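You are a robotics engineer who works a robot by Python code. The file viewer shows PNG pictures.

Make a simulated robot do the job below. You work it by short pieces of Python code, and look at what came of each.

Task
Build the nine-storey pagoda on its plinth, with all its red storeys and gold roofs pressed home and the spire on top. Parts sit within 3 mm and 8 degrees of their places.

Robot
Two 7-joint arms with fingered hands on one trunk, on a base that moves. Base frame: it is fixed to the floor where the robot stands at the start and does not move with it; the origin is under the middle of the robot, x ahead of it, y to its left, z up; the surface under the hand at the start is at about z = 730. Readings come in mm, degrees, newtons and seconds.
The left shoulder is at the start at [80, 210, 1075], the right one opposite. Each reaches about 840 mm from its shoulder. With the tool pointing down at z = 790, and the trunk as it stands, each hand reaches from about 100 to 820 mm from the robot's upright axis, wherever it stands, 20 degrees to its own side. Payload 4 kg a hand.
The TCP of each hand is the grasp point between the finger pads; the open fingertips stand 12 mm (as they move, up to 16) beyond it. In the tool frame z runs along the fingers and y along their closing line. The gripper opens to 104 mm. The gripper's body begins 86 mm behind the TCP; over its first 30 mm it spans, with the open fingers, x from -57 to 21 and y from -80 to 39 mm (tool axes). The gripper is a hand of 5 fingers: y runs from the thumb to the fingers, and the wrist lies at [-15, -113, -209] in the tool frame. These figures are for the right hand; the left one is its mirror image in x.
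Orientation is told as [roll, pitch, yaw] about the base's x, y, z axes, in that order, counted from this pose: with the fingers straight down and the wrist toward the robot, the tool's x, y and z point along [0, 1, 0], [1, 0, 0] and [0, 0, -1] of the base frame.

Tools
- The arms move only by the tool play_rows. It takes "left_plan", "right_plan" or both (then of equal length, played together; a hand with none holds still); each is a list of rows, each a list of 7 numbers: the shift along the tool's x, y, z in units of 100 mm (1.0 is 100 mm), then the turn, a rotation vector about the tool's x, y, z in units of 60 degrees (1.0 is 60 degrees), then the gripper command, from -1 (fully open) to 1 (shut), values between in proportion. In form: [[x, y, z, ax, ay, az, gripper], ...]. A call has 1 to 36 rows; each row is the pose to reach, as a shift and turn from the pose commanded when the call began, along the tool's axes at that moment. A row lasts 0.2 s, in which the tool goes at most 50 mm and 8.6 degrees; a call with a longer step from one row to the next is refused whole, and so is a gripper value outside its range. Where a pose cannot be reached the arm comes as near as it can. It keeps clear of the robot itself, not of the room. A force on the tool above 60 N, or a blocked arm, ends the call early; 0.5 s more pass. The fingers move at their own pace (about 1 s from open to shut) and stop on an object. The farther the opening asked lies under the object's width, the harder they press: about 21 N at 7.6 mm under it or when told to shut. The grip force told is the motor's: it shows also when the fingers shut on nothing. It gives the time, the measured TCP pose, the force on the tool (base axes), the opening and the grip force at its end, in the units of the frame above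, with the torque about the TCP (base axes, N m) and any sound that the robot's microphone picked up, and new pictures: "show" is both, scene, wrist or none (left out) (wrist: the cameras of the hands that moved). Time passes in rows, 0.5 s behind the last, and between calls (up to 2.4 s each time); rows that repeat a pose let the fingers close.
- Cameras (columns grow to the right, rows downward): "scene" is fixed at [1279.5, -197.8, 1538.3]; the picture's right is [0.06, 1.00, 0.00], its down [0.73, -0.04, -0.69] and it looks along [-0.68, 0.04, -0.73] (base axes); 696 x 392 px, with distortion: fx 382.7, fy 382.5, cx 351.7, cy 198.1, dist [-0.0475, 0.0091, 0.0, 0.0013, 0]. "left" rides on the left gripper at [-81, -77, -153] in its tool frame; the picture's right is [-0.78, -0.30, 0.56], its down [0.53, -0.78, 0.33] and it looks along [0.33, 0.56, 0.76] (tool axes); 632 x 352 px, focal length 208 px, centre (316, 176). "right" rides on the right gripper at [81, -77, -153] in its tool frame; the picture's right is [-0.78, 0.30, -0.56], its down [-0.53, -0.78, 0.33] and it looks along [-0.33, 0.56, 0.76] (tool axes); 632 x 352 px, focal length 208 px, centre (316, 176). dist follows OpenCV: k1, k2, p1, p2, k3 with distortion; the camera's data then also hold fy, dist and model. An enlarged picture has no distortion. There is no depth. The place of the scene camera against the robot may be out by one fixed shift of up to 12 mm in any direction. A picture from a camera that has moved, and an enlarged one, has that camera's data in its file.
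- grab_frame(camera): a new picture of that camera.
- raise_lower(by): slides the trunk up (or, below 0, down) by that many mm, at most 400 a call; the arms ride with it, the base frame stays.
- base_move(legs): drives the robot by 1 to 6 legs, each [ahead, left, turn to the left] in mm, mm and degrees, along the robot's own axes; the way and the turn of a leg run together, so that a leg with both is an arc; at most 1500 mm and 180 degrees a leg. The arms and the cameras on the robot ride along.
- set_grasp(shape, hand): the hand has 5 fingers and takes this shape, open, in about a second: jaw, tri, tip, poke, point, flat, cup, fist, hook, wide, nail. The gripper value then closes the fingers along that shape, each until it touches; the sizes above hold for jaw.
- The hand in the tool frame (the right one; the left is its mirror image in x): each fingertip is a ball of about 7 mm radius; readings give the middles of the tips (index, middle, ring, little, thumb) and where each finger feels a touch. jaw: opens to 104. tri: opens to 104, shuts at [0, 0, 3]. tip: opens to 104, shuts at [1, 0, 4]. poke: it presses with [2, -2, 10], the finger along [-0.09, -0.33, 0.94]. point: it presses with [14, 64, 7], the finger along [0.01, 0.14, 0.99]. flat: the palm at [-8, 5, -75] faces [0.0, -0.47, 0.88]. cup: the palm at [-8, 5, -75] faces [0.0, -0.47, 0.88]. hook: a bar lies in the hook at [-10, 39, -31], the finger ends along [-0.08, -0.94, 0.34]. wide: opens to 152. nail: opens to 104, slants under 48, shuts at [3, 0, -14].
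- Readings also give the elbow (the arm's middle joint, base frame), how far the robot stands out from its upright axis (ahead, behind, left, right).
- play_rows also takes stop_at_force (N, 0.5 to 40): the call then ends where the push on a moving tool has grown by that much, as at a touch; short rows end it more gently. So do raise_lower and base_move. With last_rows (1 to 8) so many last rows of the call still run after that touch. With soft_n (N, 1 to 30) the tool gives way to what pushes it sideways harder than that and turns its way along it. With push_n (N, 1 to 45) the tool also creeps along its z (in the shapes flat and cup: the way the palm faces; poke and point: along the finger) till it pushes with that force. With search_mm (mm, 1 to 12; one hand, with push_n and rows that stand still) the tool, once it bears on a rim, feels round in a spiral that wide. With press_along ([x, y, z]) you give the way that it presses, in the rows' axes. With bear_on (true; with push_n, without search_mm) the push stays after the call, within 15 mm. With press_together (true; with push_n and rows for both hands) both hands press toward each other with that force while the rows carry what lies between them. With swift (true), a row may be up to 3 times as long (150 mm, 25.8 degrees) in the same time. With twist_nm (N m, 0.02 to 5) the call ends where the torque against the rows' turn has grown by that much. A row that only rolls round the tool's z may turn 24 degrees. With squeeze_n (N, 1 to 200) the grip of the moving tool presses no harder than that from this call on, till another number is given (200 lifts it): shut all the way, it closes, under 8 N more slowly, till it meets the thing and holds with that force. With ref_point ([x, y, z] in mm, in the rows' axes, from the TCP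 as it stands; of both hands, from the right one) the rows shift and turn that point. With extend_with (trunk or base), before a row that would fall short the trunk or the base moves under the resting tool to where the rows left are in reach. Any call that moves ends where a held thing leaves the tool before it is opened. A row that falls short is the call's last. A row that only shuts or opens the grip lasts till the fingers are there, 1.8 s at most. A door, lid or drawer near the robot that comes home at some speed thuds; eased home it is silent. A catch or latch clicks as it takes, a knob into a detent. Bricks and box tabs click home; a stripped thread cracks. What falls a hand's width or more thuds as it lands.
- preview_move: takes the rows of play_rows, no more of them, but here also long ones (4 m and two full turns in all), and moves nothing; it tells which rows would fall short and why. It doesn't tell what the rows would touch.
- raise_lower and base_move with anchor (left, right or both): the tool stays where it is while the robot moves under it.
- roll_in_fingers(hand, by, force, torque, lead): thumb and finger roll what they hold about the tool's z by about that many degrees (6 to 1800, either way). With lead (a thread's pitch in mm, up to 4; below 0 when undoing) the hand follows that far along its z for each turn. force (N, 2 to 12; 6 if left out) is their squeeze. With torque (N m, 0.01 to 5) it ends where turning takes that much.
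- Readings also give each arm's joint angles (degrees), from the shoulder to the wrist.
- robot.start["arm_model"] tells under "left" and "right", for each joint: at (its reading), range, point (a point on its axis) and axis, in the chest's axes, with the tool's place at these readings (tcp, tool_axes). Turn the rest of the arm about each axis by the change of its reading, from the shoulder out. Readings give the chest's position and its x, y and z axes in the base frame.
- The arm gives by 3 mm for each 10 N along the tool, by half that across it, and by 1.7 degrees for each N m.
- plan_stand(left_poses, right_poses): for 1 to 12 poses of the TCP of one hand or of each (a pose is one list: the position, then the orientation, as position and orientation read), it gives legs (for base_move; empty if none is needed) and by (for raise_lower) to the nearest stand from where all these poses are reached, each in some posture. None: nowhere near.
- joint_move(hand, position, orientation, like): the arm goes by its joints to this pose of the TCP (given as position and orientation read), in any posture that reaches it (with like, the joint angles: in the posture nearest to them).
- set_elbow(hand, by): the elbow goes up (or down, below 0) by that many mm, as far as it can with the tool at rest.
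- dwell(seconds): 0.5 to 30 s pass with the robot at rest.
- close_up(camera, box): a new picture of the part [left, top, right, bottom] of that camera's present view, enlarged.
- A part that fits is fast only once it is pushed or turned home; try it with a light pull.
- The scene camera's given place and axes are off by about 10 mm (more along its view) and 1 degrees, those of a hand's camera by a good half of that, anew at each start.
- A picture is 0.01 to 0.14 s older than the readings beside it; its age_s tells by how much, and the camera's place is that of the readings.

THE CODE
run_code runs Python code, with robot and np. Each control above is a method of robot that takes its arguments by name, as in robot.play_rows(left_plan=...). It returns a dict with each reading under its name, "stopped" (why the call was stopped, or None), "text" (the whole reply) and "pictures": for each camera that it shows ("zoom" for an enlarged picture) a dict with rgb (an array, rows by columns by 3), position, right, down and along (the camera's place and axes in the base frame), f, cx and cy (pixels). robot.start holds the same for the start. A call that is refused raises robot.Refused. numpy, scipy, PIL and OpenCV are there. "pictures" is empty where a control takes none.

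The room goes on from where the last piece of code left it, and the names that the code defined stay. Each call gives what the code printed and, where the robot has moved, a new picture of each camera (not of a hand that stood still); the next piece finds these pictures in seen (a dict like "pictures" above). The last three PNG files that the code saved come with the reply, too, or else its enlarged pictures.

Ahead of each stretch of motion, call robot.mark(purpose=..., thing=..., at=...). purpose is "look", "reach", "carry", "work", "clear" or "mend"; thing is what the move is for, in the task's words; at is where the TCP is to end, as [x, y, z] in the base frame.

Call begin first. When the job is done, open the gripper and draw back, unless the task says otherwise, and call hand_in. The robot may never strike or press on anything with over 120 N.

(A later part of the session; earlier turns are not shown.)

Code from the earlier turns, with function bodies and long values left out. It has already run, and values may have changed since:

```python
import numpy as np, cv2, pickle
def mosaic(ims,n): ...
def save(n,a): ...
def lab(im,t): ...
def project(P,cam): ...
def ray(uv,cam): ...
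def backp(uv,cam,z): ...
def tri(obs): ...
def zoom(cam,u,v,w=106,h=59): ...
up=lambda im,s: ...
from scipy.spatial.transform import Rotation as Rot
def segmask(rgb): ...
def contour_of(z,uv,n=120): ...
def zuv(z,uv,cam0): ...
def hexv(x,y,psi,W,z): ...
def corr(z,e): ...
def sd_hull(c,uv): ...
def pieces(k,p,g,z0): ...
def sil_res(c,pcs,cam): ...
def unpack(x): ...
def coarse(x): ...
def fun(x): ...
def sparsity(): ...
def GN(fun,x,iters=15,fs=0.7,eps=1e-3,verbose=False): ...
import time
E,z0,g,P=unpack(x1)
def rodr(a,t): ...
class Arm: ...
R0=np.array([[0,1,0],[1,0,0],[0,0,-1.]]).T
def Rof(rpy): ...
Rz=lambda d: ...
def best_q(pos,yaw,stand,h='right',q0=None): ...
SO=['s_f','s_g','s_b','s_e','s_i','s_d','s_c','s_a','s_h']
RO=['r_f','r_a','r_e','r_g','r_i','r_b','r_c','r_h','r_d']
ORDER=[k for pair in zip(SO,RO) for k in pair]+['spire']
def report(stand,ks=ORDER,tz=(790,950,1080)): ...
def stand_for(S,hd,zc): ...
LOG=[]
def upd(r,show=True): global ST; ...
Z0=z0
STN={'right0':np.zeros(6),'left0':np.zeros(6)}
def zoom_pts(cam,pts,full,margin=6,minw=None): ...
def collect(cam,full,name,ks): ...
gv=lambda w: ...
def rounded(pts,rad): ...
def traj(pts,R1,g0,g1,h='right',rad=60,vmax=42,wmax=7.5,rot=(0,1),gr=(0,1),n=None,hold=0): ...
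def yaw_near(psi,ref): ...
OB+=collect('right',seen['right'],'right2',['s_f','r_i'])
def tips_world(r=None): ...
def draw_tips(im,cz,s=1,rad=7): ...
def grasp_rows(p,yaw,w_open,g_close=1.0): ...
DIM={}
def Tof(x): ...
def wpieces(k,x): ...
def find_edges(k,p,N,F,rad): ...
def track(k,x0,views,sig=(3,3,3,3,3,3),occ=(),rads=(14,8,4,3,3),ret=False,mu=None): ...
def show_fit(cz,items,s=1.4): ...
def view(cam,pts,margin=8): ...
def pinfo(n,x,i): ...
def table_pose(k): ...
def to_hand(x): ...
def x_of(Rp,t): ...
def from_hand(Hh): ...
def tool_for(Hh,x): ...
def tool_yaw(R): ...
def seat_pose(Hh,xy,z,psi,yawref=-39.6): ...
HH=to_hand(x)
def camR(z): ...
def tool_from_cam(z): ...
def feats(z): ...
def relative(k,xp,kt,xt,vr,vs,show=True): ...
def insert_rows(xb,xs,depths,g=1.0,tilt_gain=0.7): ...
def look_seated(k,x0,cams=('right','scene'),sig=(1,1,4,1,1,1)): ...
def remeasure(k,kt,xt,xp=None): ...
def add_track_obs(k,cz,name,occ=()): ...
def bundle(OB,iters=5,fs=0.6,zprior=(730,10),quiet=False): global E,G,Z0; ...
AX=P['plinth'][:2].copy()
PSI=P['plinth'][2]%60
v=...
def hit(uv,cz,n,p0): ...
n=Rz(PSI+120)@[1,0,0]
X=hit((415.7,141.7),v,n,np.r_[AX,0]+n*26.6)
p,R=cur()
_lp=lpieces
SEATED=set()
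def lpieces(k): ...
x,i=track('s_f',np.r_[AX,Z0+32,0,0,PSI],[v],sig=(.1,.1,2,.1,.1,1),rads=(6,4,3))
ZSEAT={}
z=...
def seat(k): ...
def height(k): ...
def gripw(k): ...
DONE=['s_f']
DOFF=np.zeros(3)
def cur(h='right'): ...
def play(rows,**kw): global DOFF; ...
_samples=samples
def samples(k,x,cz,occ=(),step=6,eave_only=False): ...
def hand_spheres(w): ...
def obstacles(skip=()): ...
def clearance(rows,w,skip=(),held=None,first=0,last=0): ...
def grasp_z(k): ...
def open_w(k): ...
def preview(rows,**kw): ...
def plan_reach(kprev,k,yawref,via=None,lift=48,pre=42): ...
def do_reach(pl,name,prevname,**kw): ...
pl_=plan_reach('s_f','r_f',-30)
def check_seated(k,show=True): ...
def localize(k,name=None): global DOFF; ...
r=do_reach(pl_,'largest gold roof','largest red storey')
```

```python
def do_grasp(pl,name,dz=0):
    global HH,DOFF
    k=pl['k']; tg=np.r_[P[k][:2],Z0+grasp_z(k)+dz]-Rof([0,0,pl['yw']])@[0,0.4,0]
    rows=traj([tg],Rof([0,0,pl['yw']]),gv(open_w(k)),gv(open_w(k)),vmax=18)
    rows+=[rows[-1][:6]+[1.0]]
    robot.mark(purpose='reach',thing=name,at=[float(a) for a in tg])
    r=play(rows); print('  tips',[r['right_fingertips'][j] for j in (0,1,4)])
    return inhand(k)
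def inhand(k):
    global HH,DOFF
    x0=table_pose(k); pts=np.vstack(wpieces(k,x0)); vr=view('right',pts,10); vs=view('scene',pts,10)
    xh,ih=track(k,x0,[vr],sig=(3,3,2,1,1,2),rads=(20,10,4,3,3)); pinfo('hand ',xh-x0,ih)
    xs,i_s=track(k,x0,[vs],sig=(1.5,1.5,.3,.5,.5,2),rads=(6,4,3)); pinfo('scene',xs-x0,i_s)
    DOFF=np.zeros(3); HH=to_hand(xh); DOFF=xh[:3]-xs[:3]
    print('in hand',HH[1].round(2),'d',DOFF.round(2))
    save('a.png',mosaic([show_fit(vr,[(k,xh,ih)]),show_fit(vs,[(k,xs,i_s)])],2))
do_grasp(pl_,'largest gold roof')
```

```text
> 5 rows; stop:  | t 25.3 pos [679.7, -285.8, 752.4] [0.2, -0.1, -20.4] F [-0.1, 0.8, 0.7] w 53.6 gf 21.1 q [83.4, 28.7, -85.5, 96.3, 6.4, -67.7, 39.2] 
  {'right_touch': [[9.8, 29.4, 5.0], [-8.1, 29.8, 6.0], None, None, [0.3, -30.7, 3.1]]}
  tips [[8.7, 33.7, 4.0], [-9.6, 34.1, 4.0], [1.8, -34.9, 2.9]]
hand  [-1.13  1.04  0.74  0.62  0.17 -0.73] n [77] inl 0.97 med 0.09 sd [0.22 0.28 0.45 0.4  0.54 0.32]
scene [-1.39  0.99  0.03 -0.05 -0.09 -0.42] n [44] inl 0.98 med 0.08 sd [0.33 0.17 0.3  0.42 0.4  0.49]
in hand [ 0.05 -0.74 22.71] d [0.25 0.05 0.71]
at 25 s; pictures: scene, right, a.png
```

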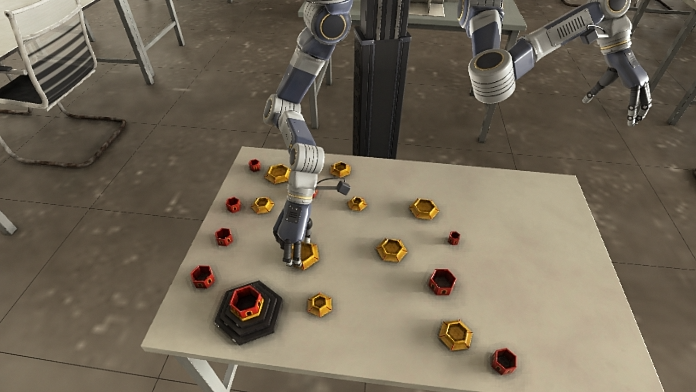

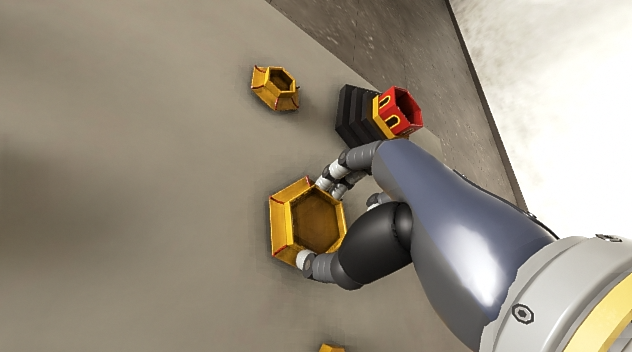

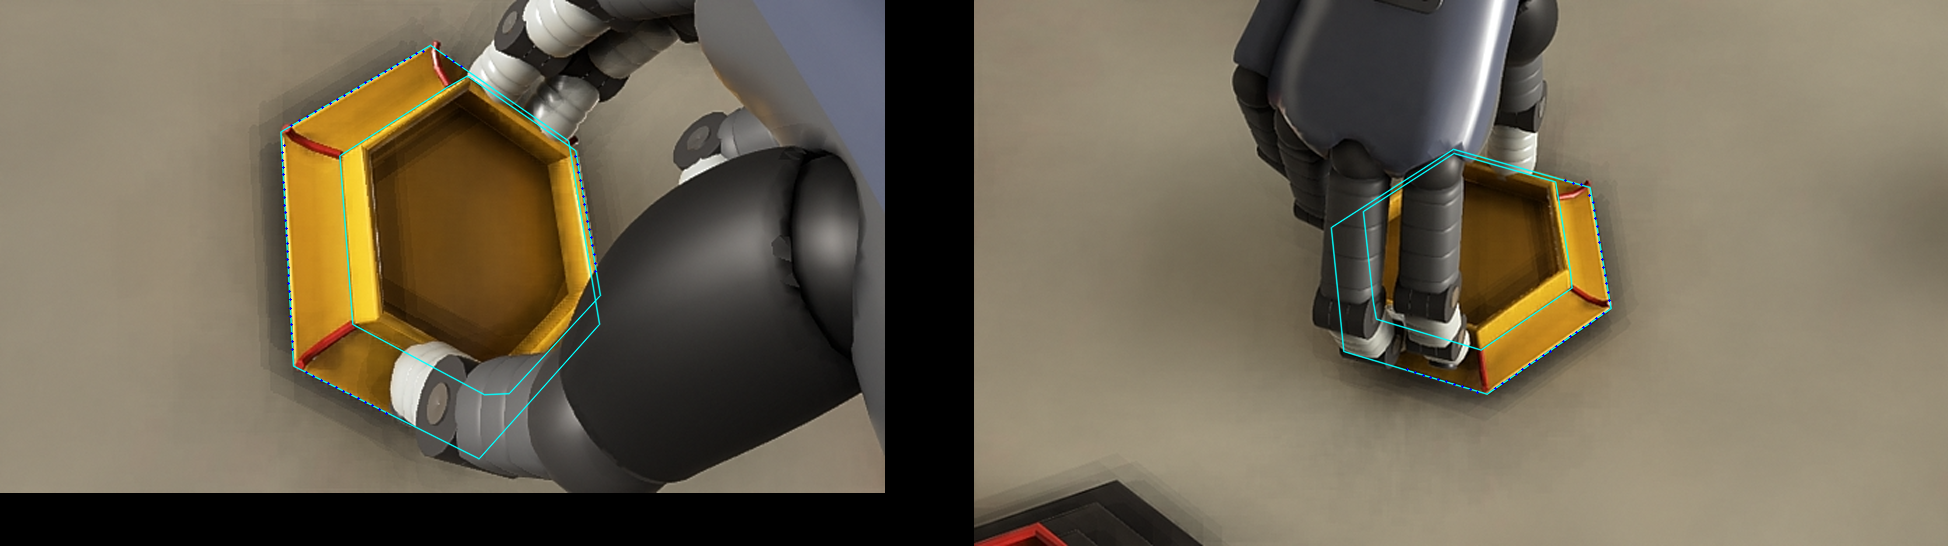

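```python
def entry(k): return 6.0 if k[:2]=='r_' else 8.0
def plan_carry(k,hover=6,via=None,yawref=-39.6,over=26):
    p,_=cur(); xs=seat(k)
    ph,Rh=seat_pose(HH,xs[:2],xs[2]+entry(k)+hover,PSI,yawref)
    top=ph+[0,0,over]; dv=top-p; dist=np.linalg.norm(dv[:2]); u=np.r_[dv[:2],0]/dist
    a=p+[0,0,75]
    if via is not None: pts=[a]+[np.array(v,float) for v in via]+[top,ph]; rad=[45]+[100]*len(via)+[24]
    elif top[2]-a[2]>25:
        a=p+[0,0,75+max(0,min(top[2]-a[2],(top[2]-a[2])-(dist-150)*1.2))]
        pts=[a,top-u*min(110,dist*0.6),top,ph]; rad=[50,90,24]
    else: pts=[a,top,ph]; rad=[50,24]
    rows=traj(pts,Rh,1,1,rad=rad,rot=(0.15,0.85))
    print(k,'rows',len(rows),'clear',clearance(rows,gripw(k),skip=[k],held=(k,HH),last=2.5),preview(rows))
    return dict(k=k,rows=rows,ph=ph)
def ref_for(k):
    c=[d for d in DONE if d[:2]=='r_']; return c[-1] if c else 'plinth'
def relative2(k,show=True):
    global DOFF,HH,XB,XS
    DOFF=np.zeros(3); xp=from_hand(HH); kt=ref_for(k); xt=seat(kt)
    pts=np.vstack(wpieces(k,xp)+wpieces(kt,xt)); vr=view('right',pts); vs=view('scene',pts)
    above=[q for d in DONE[(DONE.index(kt)+1 if kt in DONE else 0):] for q in wpieces(d,seat(d))]
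    x,i=track(k,xp,[vr],sig=(1.5,1.5,1.5,1.5,1.5,2),rads=(10,6,4,3,3))
    xh,ih=track(kt,xt,[vr],occ=wpieces(k,x)+above,sig=(2,2,1,.05,.05,.3),rads=(16,8,4,3,3))
    xs,i_s=track(kt,xt,[vs],occ=wpieces(k,x)+above,sig=(.4,.4,.3,.05,.05,.3),rads=(4,3,3))
    d=xh[:3]-xs[:3]; x1=x.copy(); x1[:3]-=d
    # held part in the scene view, then let the two views settle the hand camera's depth
    for it in range(3):
        v2=dict(vr); v2['position']=vr['position']-d
        xb,ib=track(k,x1,[v2,vs],sig=(2,2,2,1.5,1.5,2),rads=(5,3,3))
        if it==2: break
        x2,_=track(k,x1,[vs],sig=(1.5,1.5,1.5,.3,.3,.5),rads=(6,3,3))
        rs=x2[:3]-vs['position']; rs/=np.linalg.norm(rs); rh=x1[:3]-v2['position']; rh/=np.linalg.norm(rh)
        ab=np.linalg.lstsq(np.stack([rh,-rs],1),x2[:3]-x1[:3],rcond=None)[0]
        d=d-rh*ab[0]*0.8; x1[:3]+=rh*ab[0]*0.8
    x2,i2=track(k,xb,[vs],sig=(1,1,.05,.1,.1,.5),rads=(5,3,3))
    pinfo('held/hand',x-xp,i); pinfo('ref/hand ',xh-xt,ih); pinfo('ref/scene',xs-xt,i_s); pinfo('held/both',xb,ib)
    xs=seat(k)+np.r_[(xs-xt)[:3],0,0,0]
    print('REL hand',((x-xs)[:3]-(xh-xt)[:3]+(xs-seat(k))[:3]).round(2),'scene',(x2-xs)[:3].round(2),'both',(xb-xs)[:3].round(2),'tilt',xb[3:5].round(2),'yaw',((xb[5]-xs[5]+30)%60-30).round(2),'d',d.round(2))
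    xr=xt+np.r_[(xs-seat(k))[:3],0,0,0]
    _,ih2=track(kt,xr,[v2],occ=wpieces(k,xb)+above,sig=(.01,.01,.01,.01,.01,.1),rads=(3,))
    save('a.png',mosaic([show_fit(v2,[(k,xb,ib),(kt,xr,ih2)]),show_fit(vs,[(k,xb,ib),(kt,xr,i_s)])],2))
    HH=to_hand(x); DOFF=d; XB,XS=xb,xs
def do_carry(pl,name,**kw):
    robot.mark(purpose='carry',thing=name,at=[float(a) for a in pl['ph']])
    r=play(pl['rows'],**kw); relative2(pl['k'])
pc=plan_carry('r_f'); do_carry(pc,'largest gold roof')
```

```text
r_f rows 10 clear [('s_f', (24, 6.0, 18)), ('plinth', (42, 0.0, 5)), ('spire', (43, 0.0, 7))] every row is in reach
> 10 rows; stop:  | t 27.8 pos [833.1, -398.4, 819.9] [-0.4, -0.5, -38.7] F [0.4, -0.6, -1.7] w 49.8 gf 20.9 q [50.7, 57.0, -59.6, 57.2, 18.7, -67.5, 49.3] 
  {'right_touch': [[9.0, 29.3, 4.4], [-8.0, 29.5, 3.3], None, None, [0.2, -30.5, 3.2]]}
held/hand [-0.26  1.47  1.12  1.52 -0.58  0.49] n [79] inl 0.89 med 0.31 sd [0.24 0.44 0.54 0.57 0.82 0.41]
ref/hand  [ 0.06 -1.08  0.16  0.   -0.   -0.02] n [26] inl 1.0 med 0.04 sd [0.19 0.35 0.89 0.05 0.05 0.27]
ref/scene [ 0.12  0.08 -0.05 -0.    0.    0.  ] n [41] inl 1.0 med 0.09 sd [0.18 0.13 0.28 0.05 0.05 0.26]
held/both [ 833.63 -396.57  798.24    1.58    0.4    20.62] n [77, 57] inl 0.83 med 0.37 sd [0.12 0.13 0.18 0.28 0.4  0.32]
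REL hand [ 0.15 -0.35 11.29] scene [ 0.14 -0.43 10.66] both [ 0.1  -0.73 10.66] tilt [1.58 0.4 ] yaw 0.17 d [-0.07 -0.79  0.77]
at 28 s; pictures: scene, right, a.png
```

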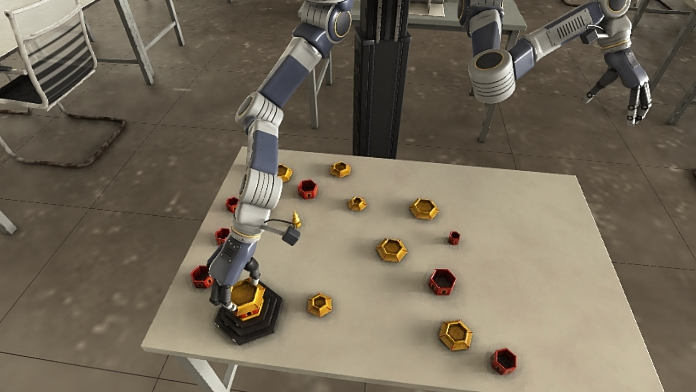

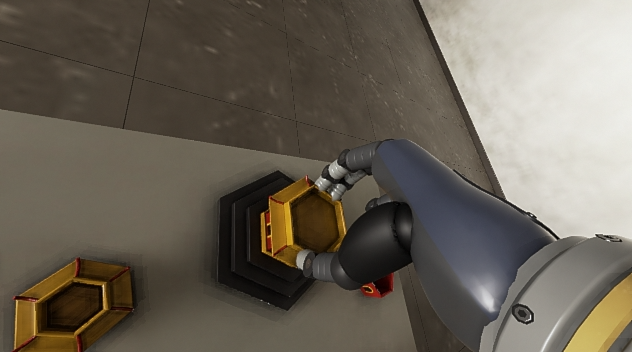

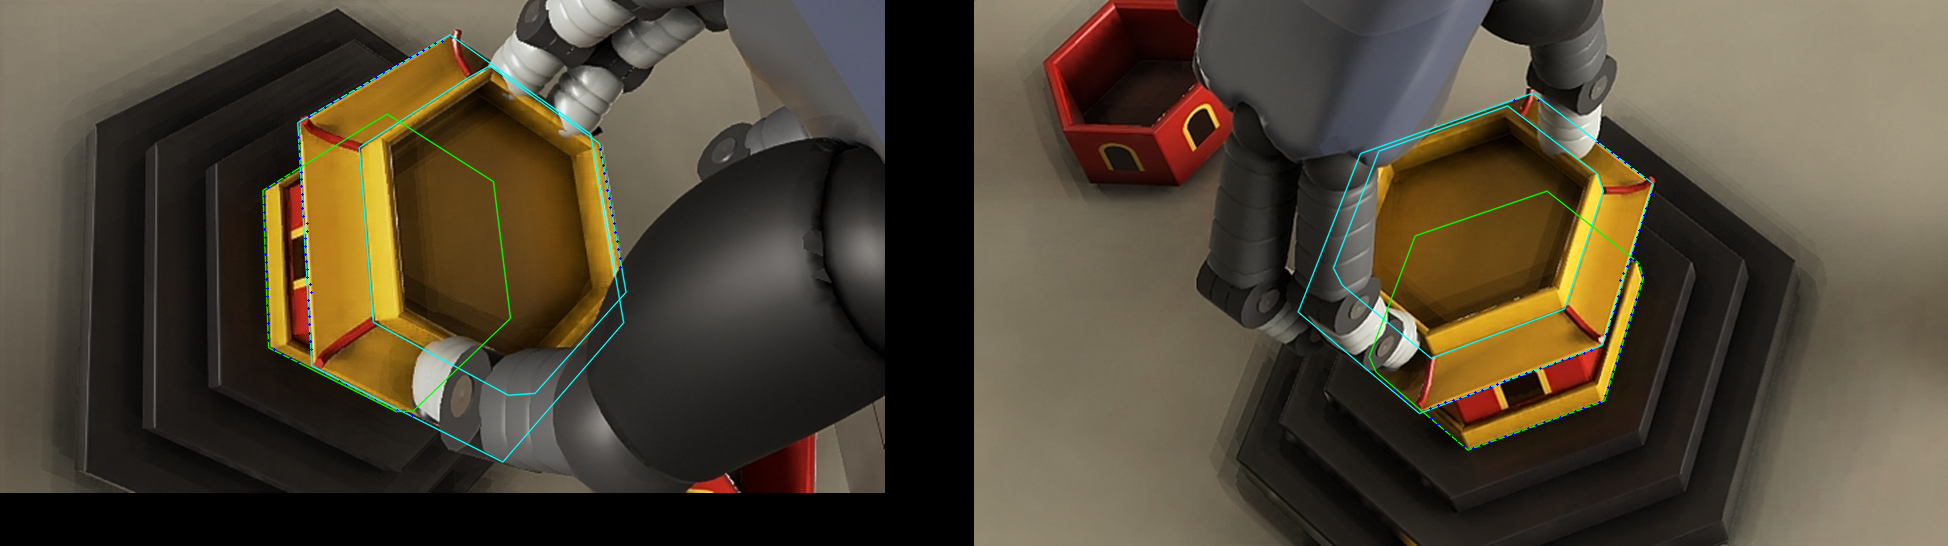

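```python
def do_insert(k,name,force=7,extra=4.5,tilt_gain=0.7,purpose='work'):
    gap=XB[2]-XS[2]; free=gap-entry(k)
    ds=[max(0,free*0.3),max(0,free*0.6)]
    while ds[-1]<gap+extra: ds.append(min(ds[-1]+2.0,gap+extra))
    rows,pe=insert_rows(XB,XS,ds,tilt_gain=tilt_gain); p0=cur()[0]
    robot.mark(purpose=purpose,thing=name,at=[float(a) for a in pe+[0,0,extra]])
    r=play(rows,stop_at_force=force)
    print('gap was',round(gap,1),'went down about',round(p0[2]-(r['right_position'][2]+cur()[0][2])/2,1),'HEARD',r.get('heard'))
    return r
r=do_insert('r_f','largest gold roof'); relative2('r_f')
```

```text
> 9 rows; stop: stopped in row 9 (right hand): the force on the tool changed by as much as was asked; the  | t 30.1 pos [833.4, -396.4, 811.8] [-0.8, -1.1, -39.1] F [-1.5, -1.5, 0.6] w 49.8 gf 21.3 q [50.2, 56.0, -59.9, 56.8, 16.7, -66.8, 50.7] 
  {'right_touch': [[8.9, 28.4, 4.2], [-7.9, 28.5, 4.1], None, None, [-0.5, -30.5, 3.3]], 'heard': 'snap'}
gap was 10.7 went down about 8.1 HEARD snap
held/hand [ 0.06 -0.84 -0.32  0.35  0.9   0.01] n [75] inl 0.97 med 0.08 sd [0.21 0.37 0.46 0.51 0.75 0.36]
ref/hand  [-0.37  0.05  0.03 -0.   -0.   -0.03] n [23] inl 1.0 med 0.03 sd [0.26 0.4  0.92 0.05 0.05 0.27]
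ref/scene [ 0.24  0.11 -0.09 -0.    0.   -0.02] n [25] inl 1.0 med 0.17 sd [0.19 0.21 0.28 0.05 0.05 0.28]
held/both [ 833.5  -395.74  789.46    1.01    0.31   20.48] n [76, 66] inl 0.9 med 0.15 sd [0.09 0.13 0.16 0.26 0.26 0.27]
REL hand [-0.1   0.27  2.21] scene [-0.14  0.14  1.91] both [-0.14  0.07  1.91] tilt [1.01 0.31] yaw 0.03 d [-0.61  0.09  0.34]
at 30 s; pictures: scene, right, a.png
```

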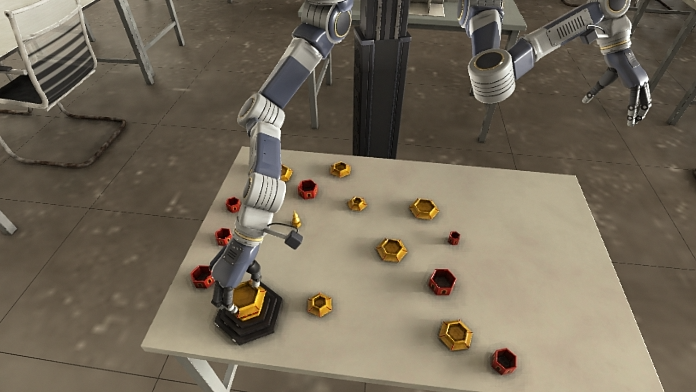

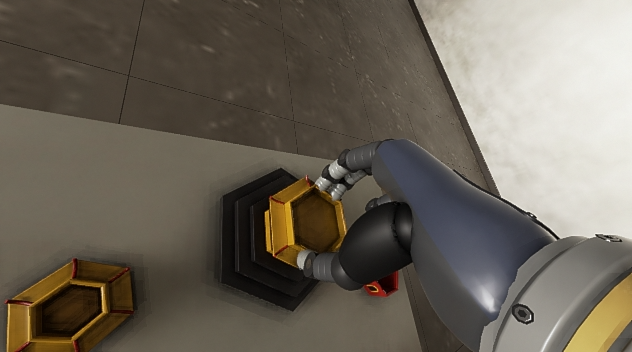

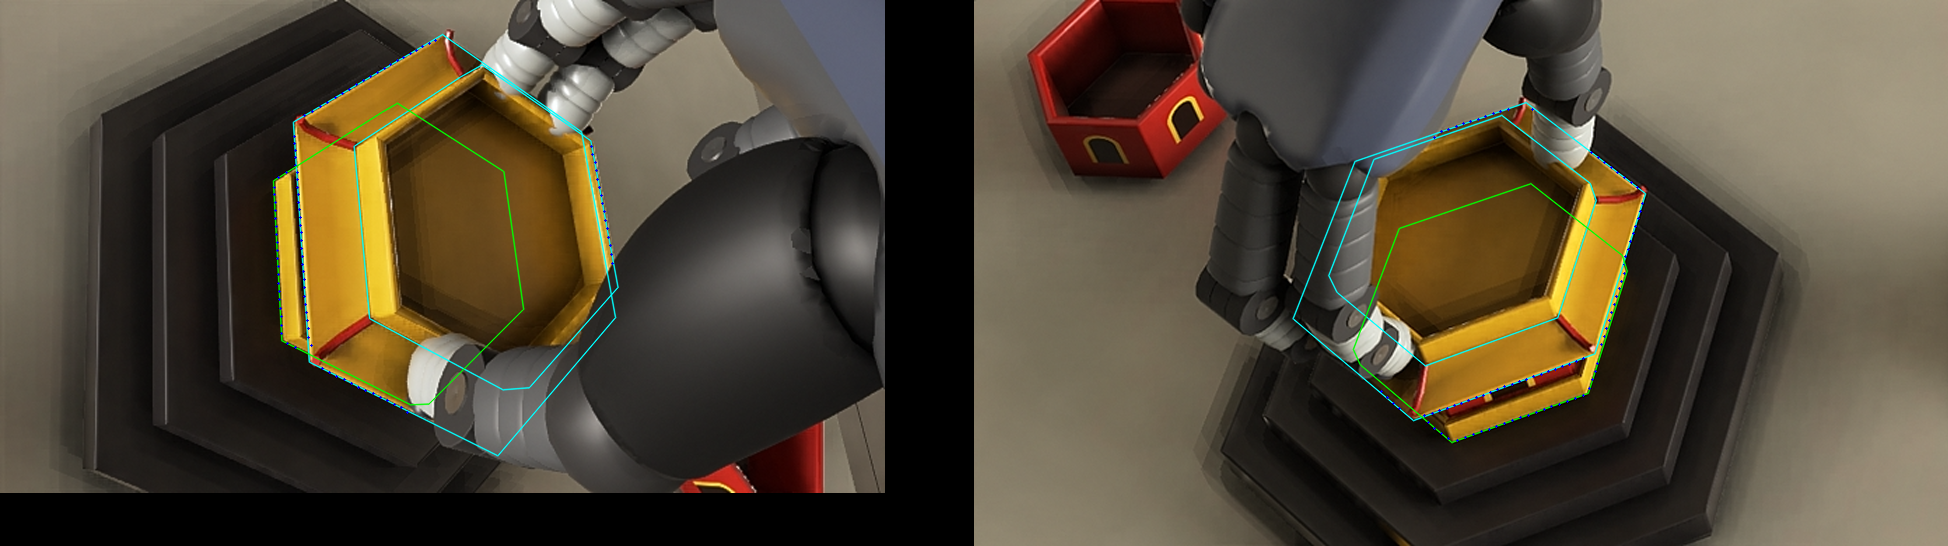

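```python
robot.mark(purpose='work',thing='largest gold roof',at=[float(a) for a in cur()[0]-[0,0,2]])
r=play([[0,0,0,0,0,0,1.0]]*4,push_n=15); print([l for l in r['text'].split('\n') if not l.startswith('left')]); relative2('r_f')
```

```text
> 4 rows; stop:  | t 31.1 pos [834.0, -396.0, 810.1] [-0.8, -1.6, -38.8] F [-2.8, -1.8, 14.7] w 49.8 gf 21.4 q [49.9, 55.8, -59.8, 56.1, 16.2, -65.8, 50.7] 
  {'left_mean force': [0.21, 0.16, 0.21], 'right_mean force': [-2.45, -1.78, 9.49], 'right_touch': [[8.6, 29.0, 4.3], [-7.6, 30.3, 6.4], None, None, [0.1, -31.1, 3.2]]}
['time: 31.1', 'right_position: [834.0, -396.0, 810.1]', 'right_orientation: [-0.8, -1.6, -38.8]', 'right_wrist_force: [-2.8, -1.8, 14.7]', 'right_mean force: [-2.45, -1.78, 9.49]', 'right_torque: [0.04, 0.1, 0.04]', 'right_grip_width: 49.8', 'right_gripper_force: 21.4', 'right_shape: tri', 'right_fingertips: [[9.8, 32.5, 3.3], [-8.6, 32.7, 3.5], [-25.7, -3.6, -65.7], [-36.8, -5.2, -71.7], [-0.9, -36.2, 2.4]]', 'right_touch: [[8.6, 29.0, 4.3], [-7.6, 30.3, 6.4], -, -, [0.1, -31.1, 3.2]]', 'right_joint angles: [49.9, 55.8, -59.8, 56.1, 16.2, -65.8, 50.7]', 'right_elbow: [436.5, -376.6, 992.1]', "right joints allow a turn about the tool's z of: [60.0, -90.0]", 'trunk travel left (down, up): [-545.0, 295.0]', 'robot x, y, heading: [141.5, -13.8, 10.1]', 'stands out: [661.0, 270.0, 491.0, 556.0]', 'chest position: [145.8, -14.7, 1169.0]', 'chest axes: [[0.9846, 0.175, -0.0005], [-0.175, 0.9846, -0.0005], [0.0004, 0.0006, 1.0]]']
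held/hand [-0.62 -0.16  0.55 -0.01  0.17 -0.12] n [75] inl 0.95 med 0.09 sd [0.21 0.38 0.46 0.5  0.76 0.38]
ref/hand  [ 0.97 -0.06  0.1   0.   -0.   -0.03] n [23] inl 1.0 med 0.05 sd [0.27 0.41 0.93 0.05 0.05 0.27]
ref/scene [ 0.25  0.12 -0.09 -0.    0.   -0.01] n [24] inl 1.0 med 0.2 sd [0.2  0.22 0.28 0.05 0.05 0.28]
held/both [ 833.65 -395.72  789.64    0.71    0.21   20.56] n [74, 67] inl 0.86 med 0.19 sd [0.1  0.13 0.17 0.26 0.27 0.28]
REL hand [0.06 0.33 2.51] scene [0.03 0.14 2.1 ] both [-0.    0.08  2.1 ] tilt [0.71 0.21] yaw 0.11 d [0.71 0.08 0.55]
at 31 s; pictures: scene, a.png
```

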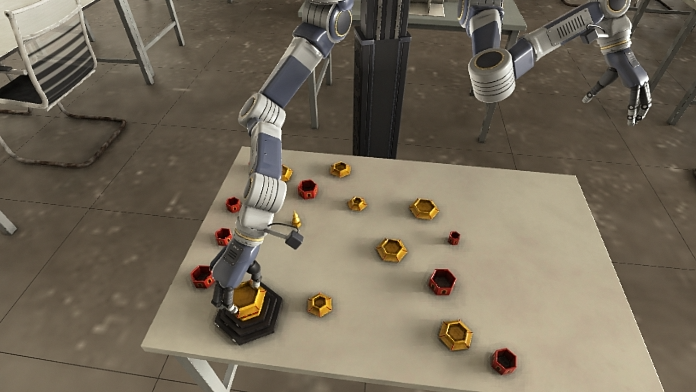

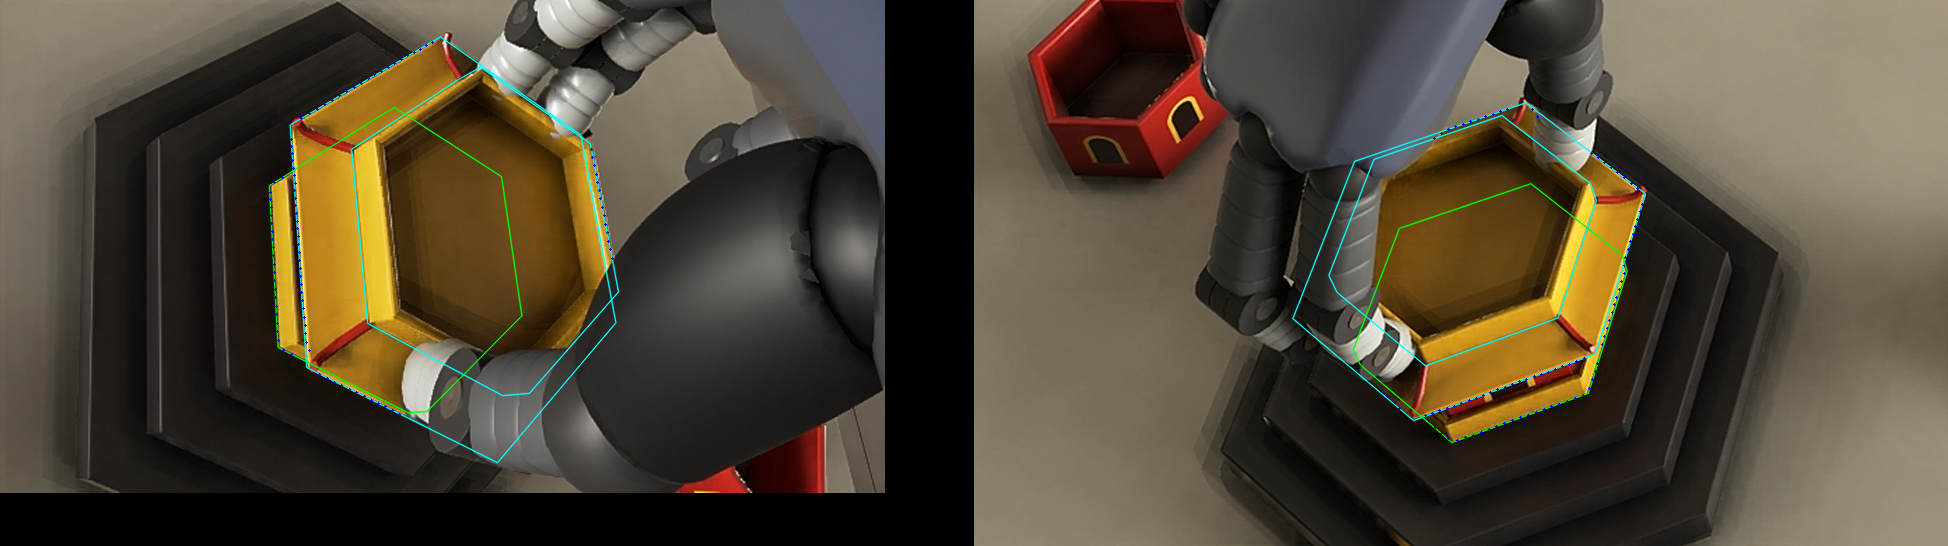

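```python
def set_seats(z=32.4,plug=4.3,floor=12.0):
    for s_,r_ in zip(SO,RO):
        ZSEAT[s_]=z; z+=DIM[s_]['H']; ZSEAT[r_]=z-plug; z+=floor-plug
    ZSEAT['spire']=z
set_seats(); DONE.append('r_f')
def grasp_z(k): return 21.5 if k[:2]=='r_' else min(25.0,DIM[k]['H']-3.0)
pl_=plan_reach('r_f','s_g',0)
r=do_reach(pl_,'second red storey','largest gold roof')
save('a.png',mosaic([localize('s_g','pre_s_g'),check_seated('r_f')],2)); print(cur()[0],pl_['tg'])
```

```text
s_g yaw -2.8 rows 15 clear [('s_g', (27, 15.0, 0)), ('r_f', (30, 2.5, 0)), ('s_f', (46, 2.5, 0))] every row is in reach
> 1 rows; stop:  | t 34.0 pos [834.5, -396.9, 811.0] [-0.7, -1.0, -38.8] F [0.1, 1.2, -0.3] w 76.8 gf 0.0 q [50.1, 56.1, -59.5, 56.5, 16.8, -66.7, 50.0] 
  {'left_mean force': [0.16, 0.01, 0.02], 'right_mean force': [0.03, -0.29, 0.23]}
> 15 rows; stop:  | t 37.5 pos [775.8, 57.3, 789.0] [0.0, 0.3, -2.7] F [0.2, -0.8, 0.2] w 74.3 gf 0.1 q [6.0, 55.2, -66.1, 58.8, 16.0, -71.0, 64.1] 
  {}
on table s_g [-1.11  0.18  0.03  0.02 -0.01  0.03] n [105] inl 0.94 med 0.15 sd [0.11 0.12 0.23 0.1  0.1  0.26]
seated(z only) r_f [ 0.01 -0.02 -0.34  0.01 -0.01  0.22] n [115] inl 0.91 med 0.29 sd [0.14 0.1  0.27 0.1  0.09 0.28]
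seated(xy,tilt) [ 0.25  0.01  0.01 -0.15 -0.18  0.32] n [115] inl 0.91 med 0.23 sd [0.19 0.13 0.3  0.37 0.24 0.32]
[777.76388248  58.72694919 789.50960709] [776.99420183  56.22052447 797.43224506]
at 37 s; pictures: scene, right, a.png
```

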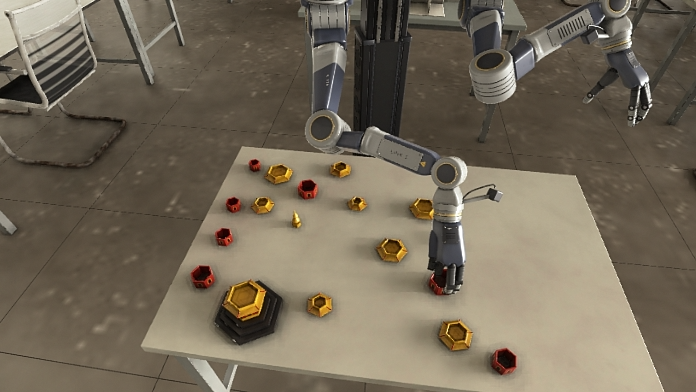

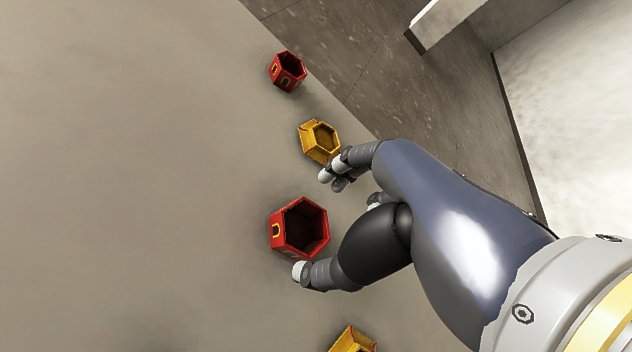

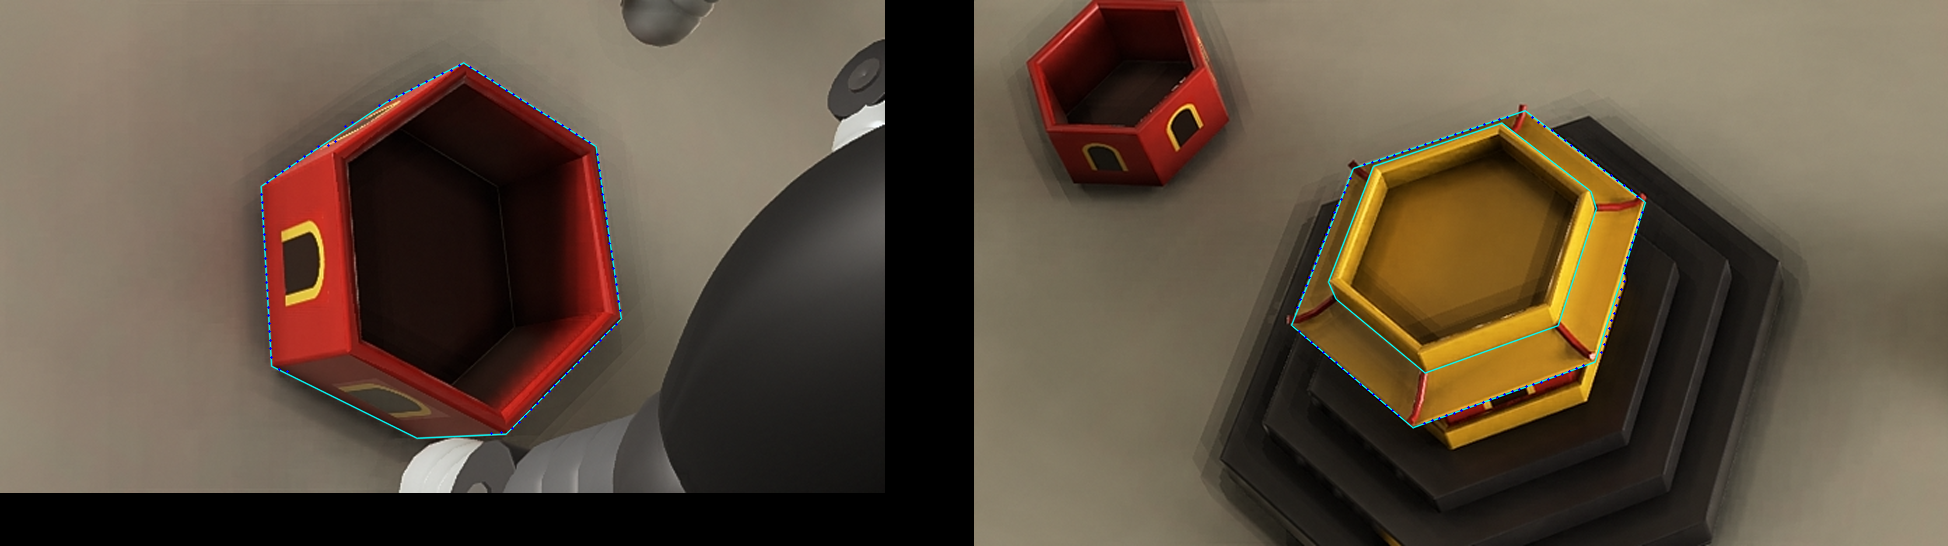

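```python
import re,ast
def prev_tips(row):
    t=robot.preview_move(right_plan=[row])['text']
    l=[l for l in t.split('\n') if l.startswith('right fingertips')][0]
    return np.array(ast.literal_eval(l.split(': ',1)[1])),t
for row in ([0,0,0],[-3,0,0],[10,0,0],[0,10,0],[0,0,-10]):
    T,t=prev_tips(row+[0,0,0,0]); print(row,T.mean(0),t[:150].replace('\n',' / '))
print(tips_world().mean(0),cur())
```

```text
[0, 0, 0] [780.8  44.  809.4] every row is in reach / right fingertips at the last pose, as now bent (base frame): [[820.0, 63.0, 784.0], [819.0, 45.0, 784.0], [768.0, 32.0, 843.0], 
[-3, 0, 0] [ 765.8 -255.6  809.4] every row is in reach / right fingertips at the last pose, as now bent (base frame): [[805.0, -236.0, 784.0], [804.0, -254.0, 784.0], [753.0, -268.0, 84
[10, 0, 0] [ 830.2 1043.   809.8] right hand would fall short: row 1 (row 1: joint 4 at its end (1 is at the shoulder); short by 851.0 mm and 0.0 degrees; no clear posture reaches the 
[0, 10, 0] [1779.6   -5.2  802.8] right hand would fall short: row 1 (row 1: joint 4 at its end (1 is at the shoulder); short by 882.0 mm and 0.0 degrees; no clear posture reaches the 
[0, 0, -10] [ 787.8   43.8 1809.4] right hand would fall short: row 1 (row 1: the arm would meet the robot's body; short by 516.0 mm and 0.0 degrees; no clear posture reaches the last p
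[780.72967709  44.43349698 810.05133212] (array([777.76388248,  58.72694919, 789.50960709]), array([[ 0.04818006,  0.99882304, -0.00558644],
       [ 0.99883835, -0.04818375, -0.00052664],
       [-0.00079519, -0.00555457, -0.99998426]]))
at 37 s; pictures: scene
```

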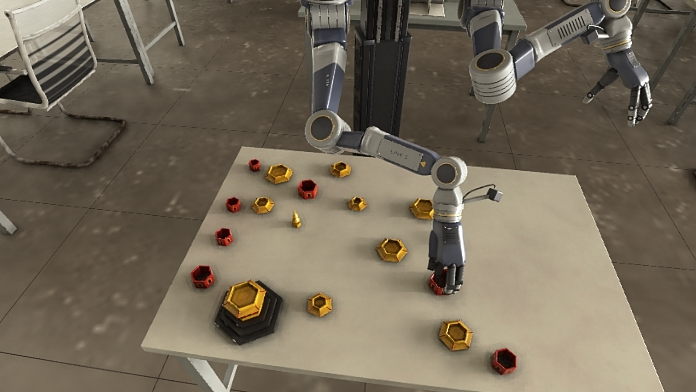

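```python
def cmdR():
    T0=prev_tips([0]*7)[0].mean(0)
    M=np.stack([(prev_tips(list(30.*np.eye(3)[j])+[0,0,0,0])[0].mean(0)-T0)/3000 for j in (0,1)],1)
    M=np.c_[M,np.cross(M[:,0],M[:,1])]; U,_,Vt=np.linalg.svd(M); return U@Vt
def cmdP():
    T=[prev_tips([0,0,0]+list(3.*np.eye(3)[j])+[0])[0].mean(0) for j in range(3)]+[prev_tips([0]*7)[0].mean(0)]
    return np.mean(T,0)
_cur=cur
def cur(h='right'):
    if h=='left': return _cur(h)
    return _cur()[0],cmdR()
def to_hand(x):
    p,R=_cur(); Rp,t=Tof(x); return R.T@Rp,R.T@(t-p)
def from_hand(Hh):
    p,R=_cur(); return x_of(R@Hh[0],p+R@Hh[1])
eul=lambda R: Rot.from_matrix(R@R0.T).as_euler('xyz',degrees=True).round(2)
def status(): 
    p,R=_cur(); print('cmd',cmdP().round(2),eul(cmdR()),'| seen',p.round(2),eul(R))
status()
do_grasp(pl_,'second red storey'); status()
```

```text
Traceback (most recent call last):
  File "code38", line 20, in <module>
    status()
    ~~~~~~^^
  File "code38", line 19, in status
    p,R=_cur(); print('cmd',cmdP().round(2),eul(cmdR()),'| seen',p.round(2),eul(R))
                                                ~~~~^^
  File "code38", line 4, in cmdR
    M=np.stack([(prev_tips(list(30.*np.eye(3)[j])+[0,0,0,0])[0].mean(0)-T0)/3000 for j in (0,1)],1)
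                 ~~~~~~~~~^^^^^^^^^^^^^^^^^^^^^^^^^^^^^^^^^^
  File "code37", line 4, in prev_tips
    t=robot.preview_move(right_plan=[row])['text']
      ~~~~~~~~~~~~~~~~~~^^^^^^^^^^^^^^^^^^
Refused: 30.0 is not a number from -15 to 15
at 37 s; pictures: scene
```

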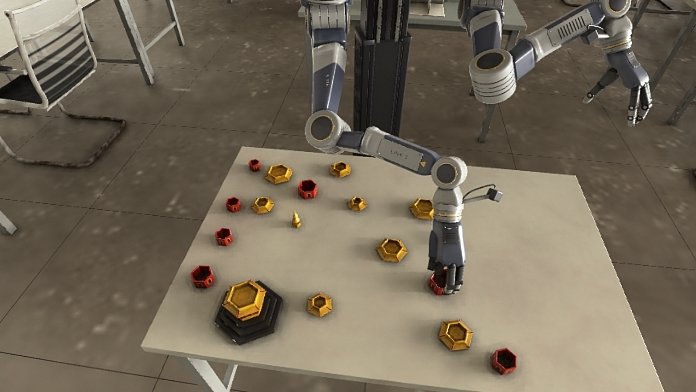

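```python
_cc={}
def cmdR():
    key=len(LOG)
    if key not in _cc:
        T0=prev_tips([0]*7)[0].mean(0)
        M=np.stack([(prev_tips([float(a) for a in 12.*np.eye(3)[j]]+[0,0,0,0])[0].mean(0)-T0)/1200 for j in (0,1)],1)
        M=np.c_[M,np.cross(M[:,0],M[:,1])]; U,_,Vt=np.linalg.svd(M); _cc[key]=U@Vt
    return _cc[key]
t=time.time(); status(); print(time.time()-t)
do_grasp(pl_,'second red storey'); status()
```

```text
cmd [775.65  56.5  788.3 ] [ 0.02  0.38 -2.82] | seen [777.76  58.73 789.51] [-0.05  0.32 -2.76]
5.200983285903931
> 3 rows; stop:  | t 39.8 pos [774.0, 54.6, 754.8] [-0.2, 0.1, -2.8] F [0.4, 0.6, 0.1] w 48.1 gf 21.2 q [5.3, 52.4, -66.8, 55.4, 13.4, -66.7, 65.7] 
  {'right_touch': [[8.6, 26.3, 3.6], [-9.0, 26.4, 3.0], None, None, [-0.8, -27.6, 3.9]]}
  tips [[9.0, 30.2, 4.3], [-8.0, 30.7, 3.4], [0.5, -32.9, 3.4]]
hand  [-2.13  0.22  0.71 -0.17 -0.37  0.55] n [90] inl 0.87 med 0.12 sd [0.25 0.19 0.29 0.6  0.65 0.38]
scene [-2.3  -0.3   0.05  0.02 -0.09 -0.4 ] n [20] inl 1.0 med 0.07 sd [0.43 0.24 0.3  0.48 0.49 1.06]
in hand [ 0.02 -0.73 25.28] d [0.17 0.52 0.66]
cmd [774.5  54.3 754. ] [ 0.    0.   -2.82] | seen [775.4   55.97 755.77] [-0.24 -0.07 -2.96]
at 40 s; pictures: scene, right, a.png
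```

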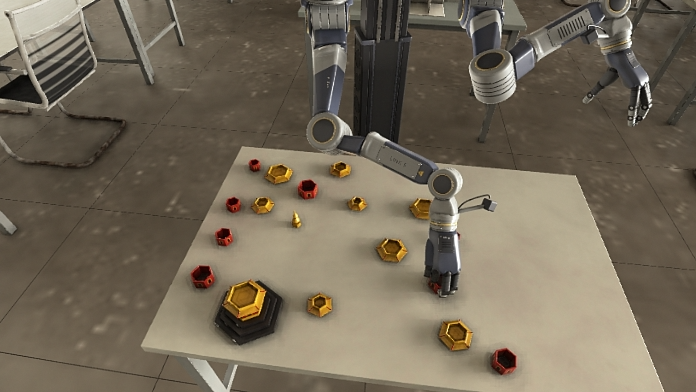

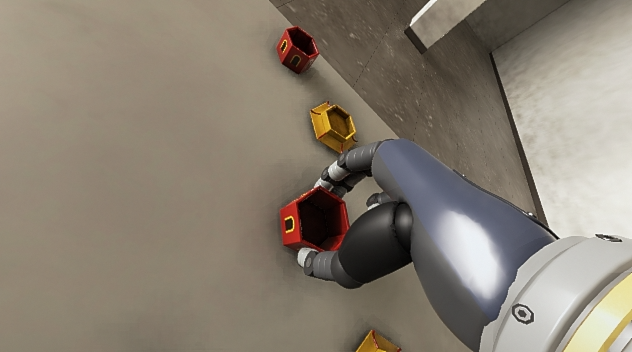

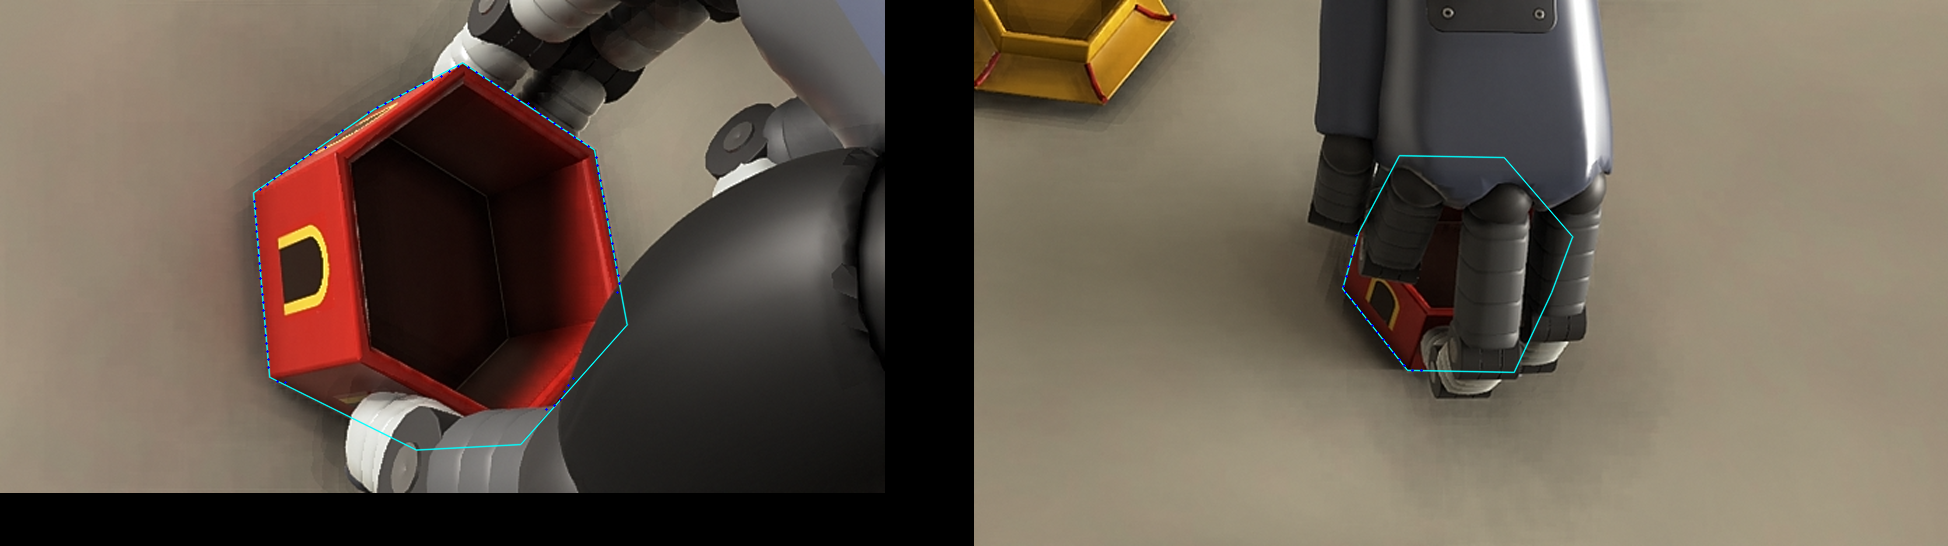

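```python
def do_grasp(pl,name,dz=0):
    k=pl['k']; tg=np.r_[P[k][:2],Z0+grasp_z(k)+dz]-Rof([0,0,pl['yw']])@[0,-0.9,0]
    rows=traj([tg],Rof([0,0,pl['yw']]),gv(open_w(k)),gv(open_w(k)),vmax=18)
    rows+=[rows[-1][:6]+[1.0]]
    robot.mark(purpose='reach',thing=name,at=[float(a) for a in tg])
    r=play(rows); print('  tips',[r['right_fingertips'][j] for j in (0,1,4)])
    return inhand(k)
pc=plan_carry('s_g'); do_carry(pc,'second red storey'); status()
```

```text
s_g rows 16 clear [('r_f', (31, 13.5, 18)), ('r_i', (32, 0.0, 4)), ('s_f', (47, 12.75, 19))] every row is in reach
> 16 rows; stop:  | t 43.4 pos [832.6, -399.0, 841.2] [-0.1, 0.4, -40.0] F [-0.3, -1.1, -0.3] w 44.2 gf 20.7 q [50.4, 58.2, -56.8, 58.7, 18.9, -71.6, 48.6] 
  {'right_touch': [[9.1, 26.8, 3.8], [-8.2, 25.8, 3.7], None, None, [2.0, -28.2, 2.9]]}
held/hand [ 0.86  2.    0.86  0.47 -0.91 -0.89] n [87] inl 0.92 med 0.19 sd [0.15 0.28 0.3  0.79 0.71 0.45]
ref/hand  [-0.5  -0.13 -0.49  0.    0.    0.08] n [80] inl 0.7 med 0.13 sd [0.09 0.15 0.55 0.05 0.05 0.19]
ref/scene [ 0.22  0.08 -0.05  0.    0.01  0.1 ] n [70] inl 0.86 med 0.29 sd [0.16 0.13 0.27 0.05 0.05 0.23]
held/both [ 833.15 -397.18  816.92    1.06   -0.72   19.67] n [88, 70] inl 0.73 med 0.34 sd [0.12 0.19 0.18 0.59 0.6  0.39]
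REL hand [-0.48 -0.9  16.15] scene [-0.11 -1.01 15.23] both [-0.48 -1.35 15.24] tilt [ 1.06 -0.72] yaw -0.79 d [-0.73  0.47  0.65]
cmd [ 833.15 -398.35  839.7 ] [ -0.11   0.32 -40.25] | seen [ 832.96 -399.96  841.17] [ -0.06   0.28 -40.07]
at 43 s; pictures: scene, right, a.png
```

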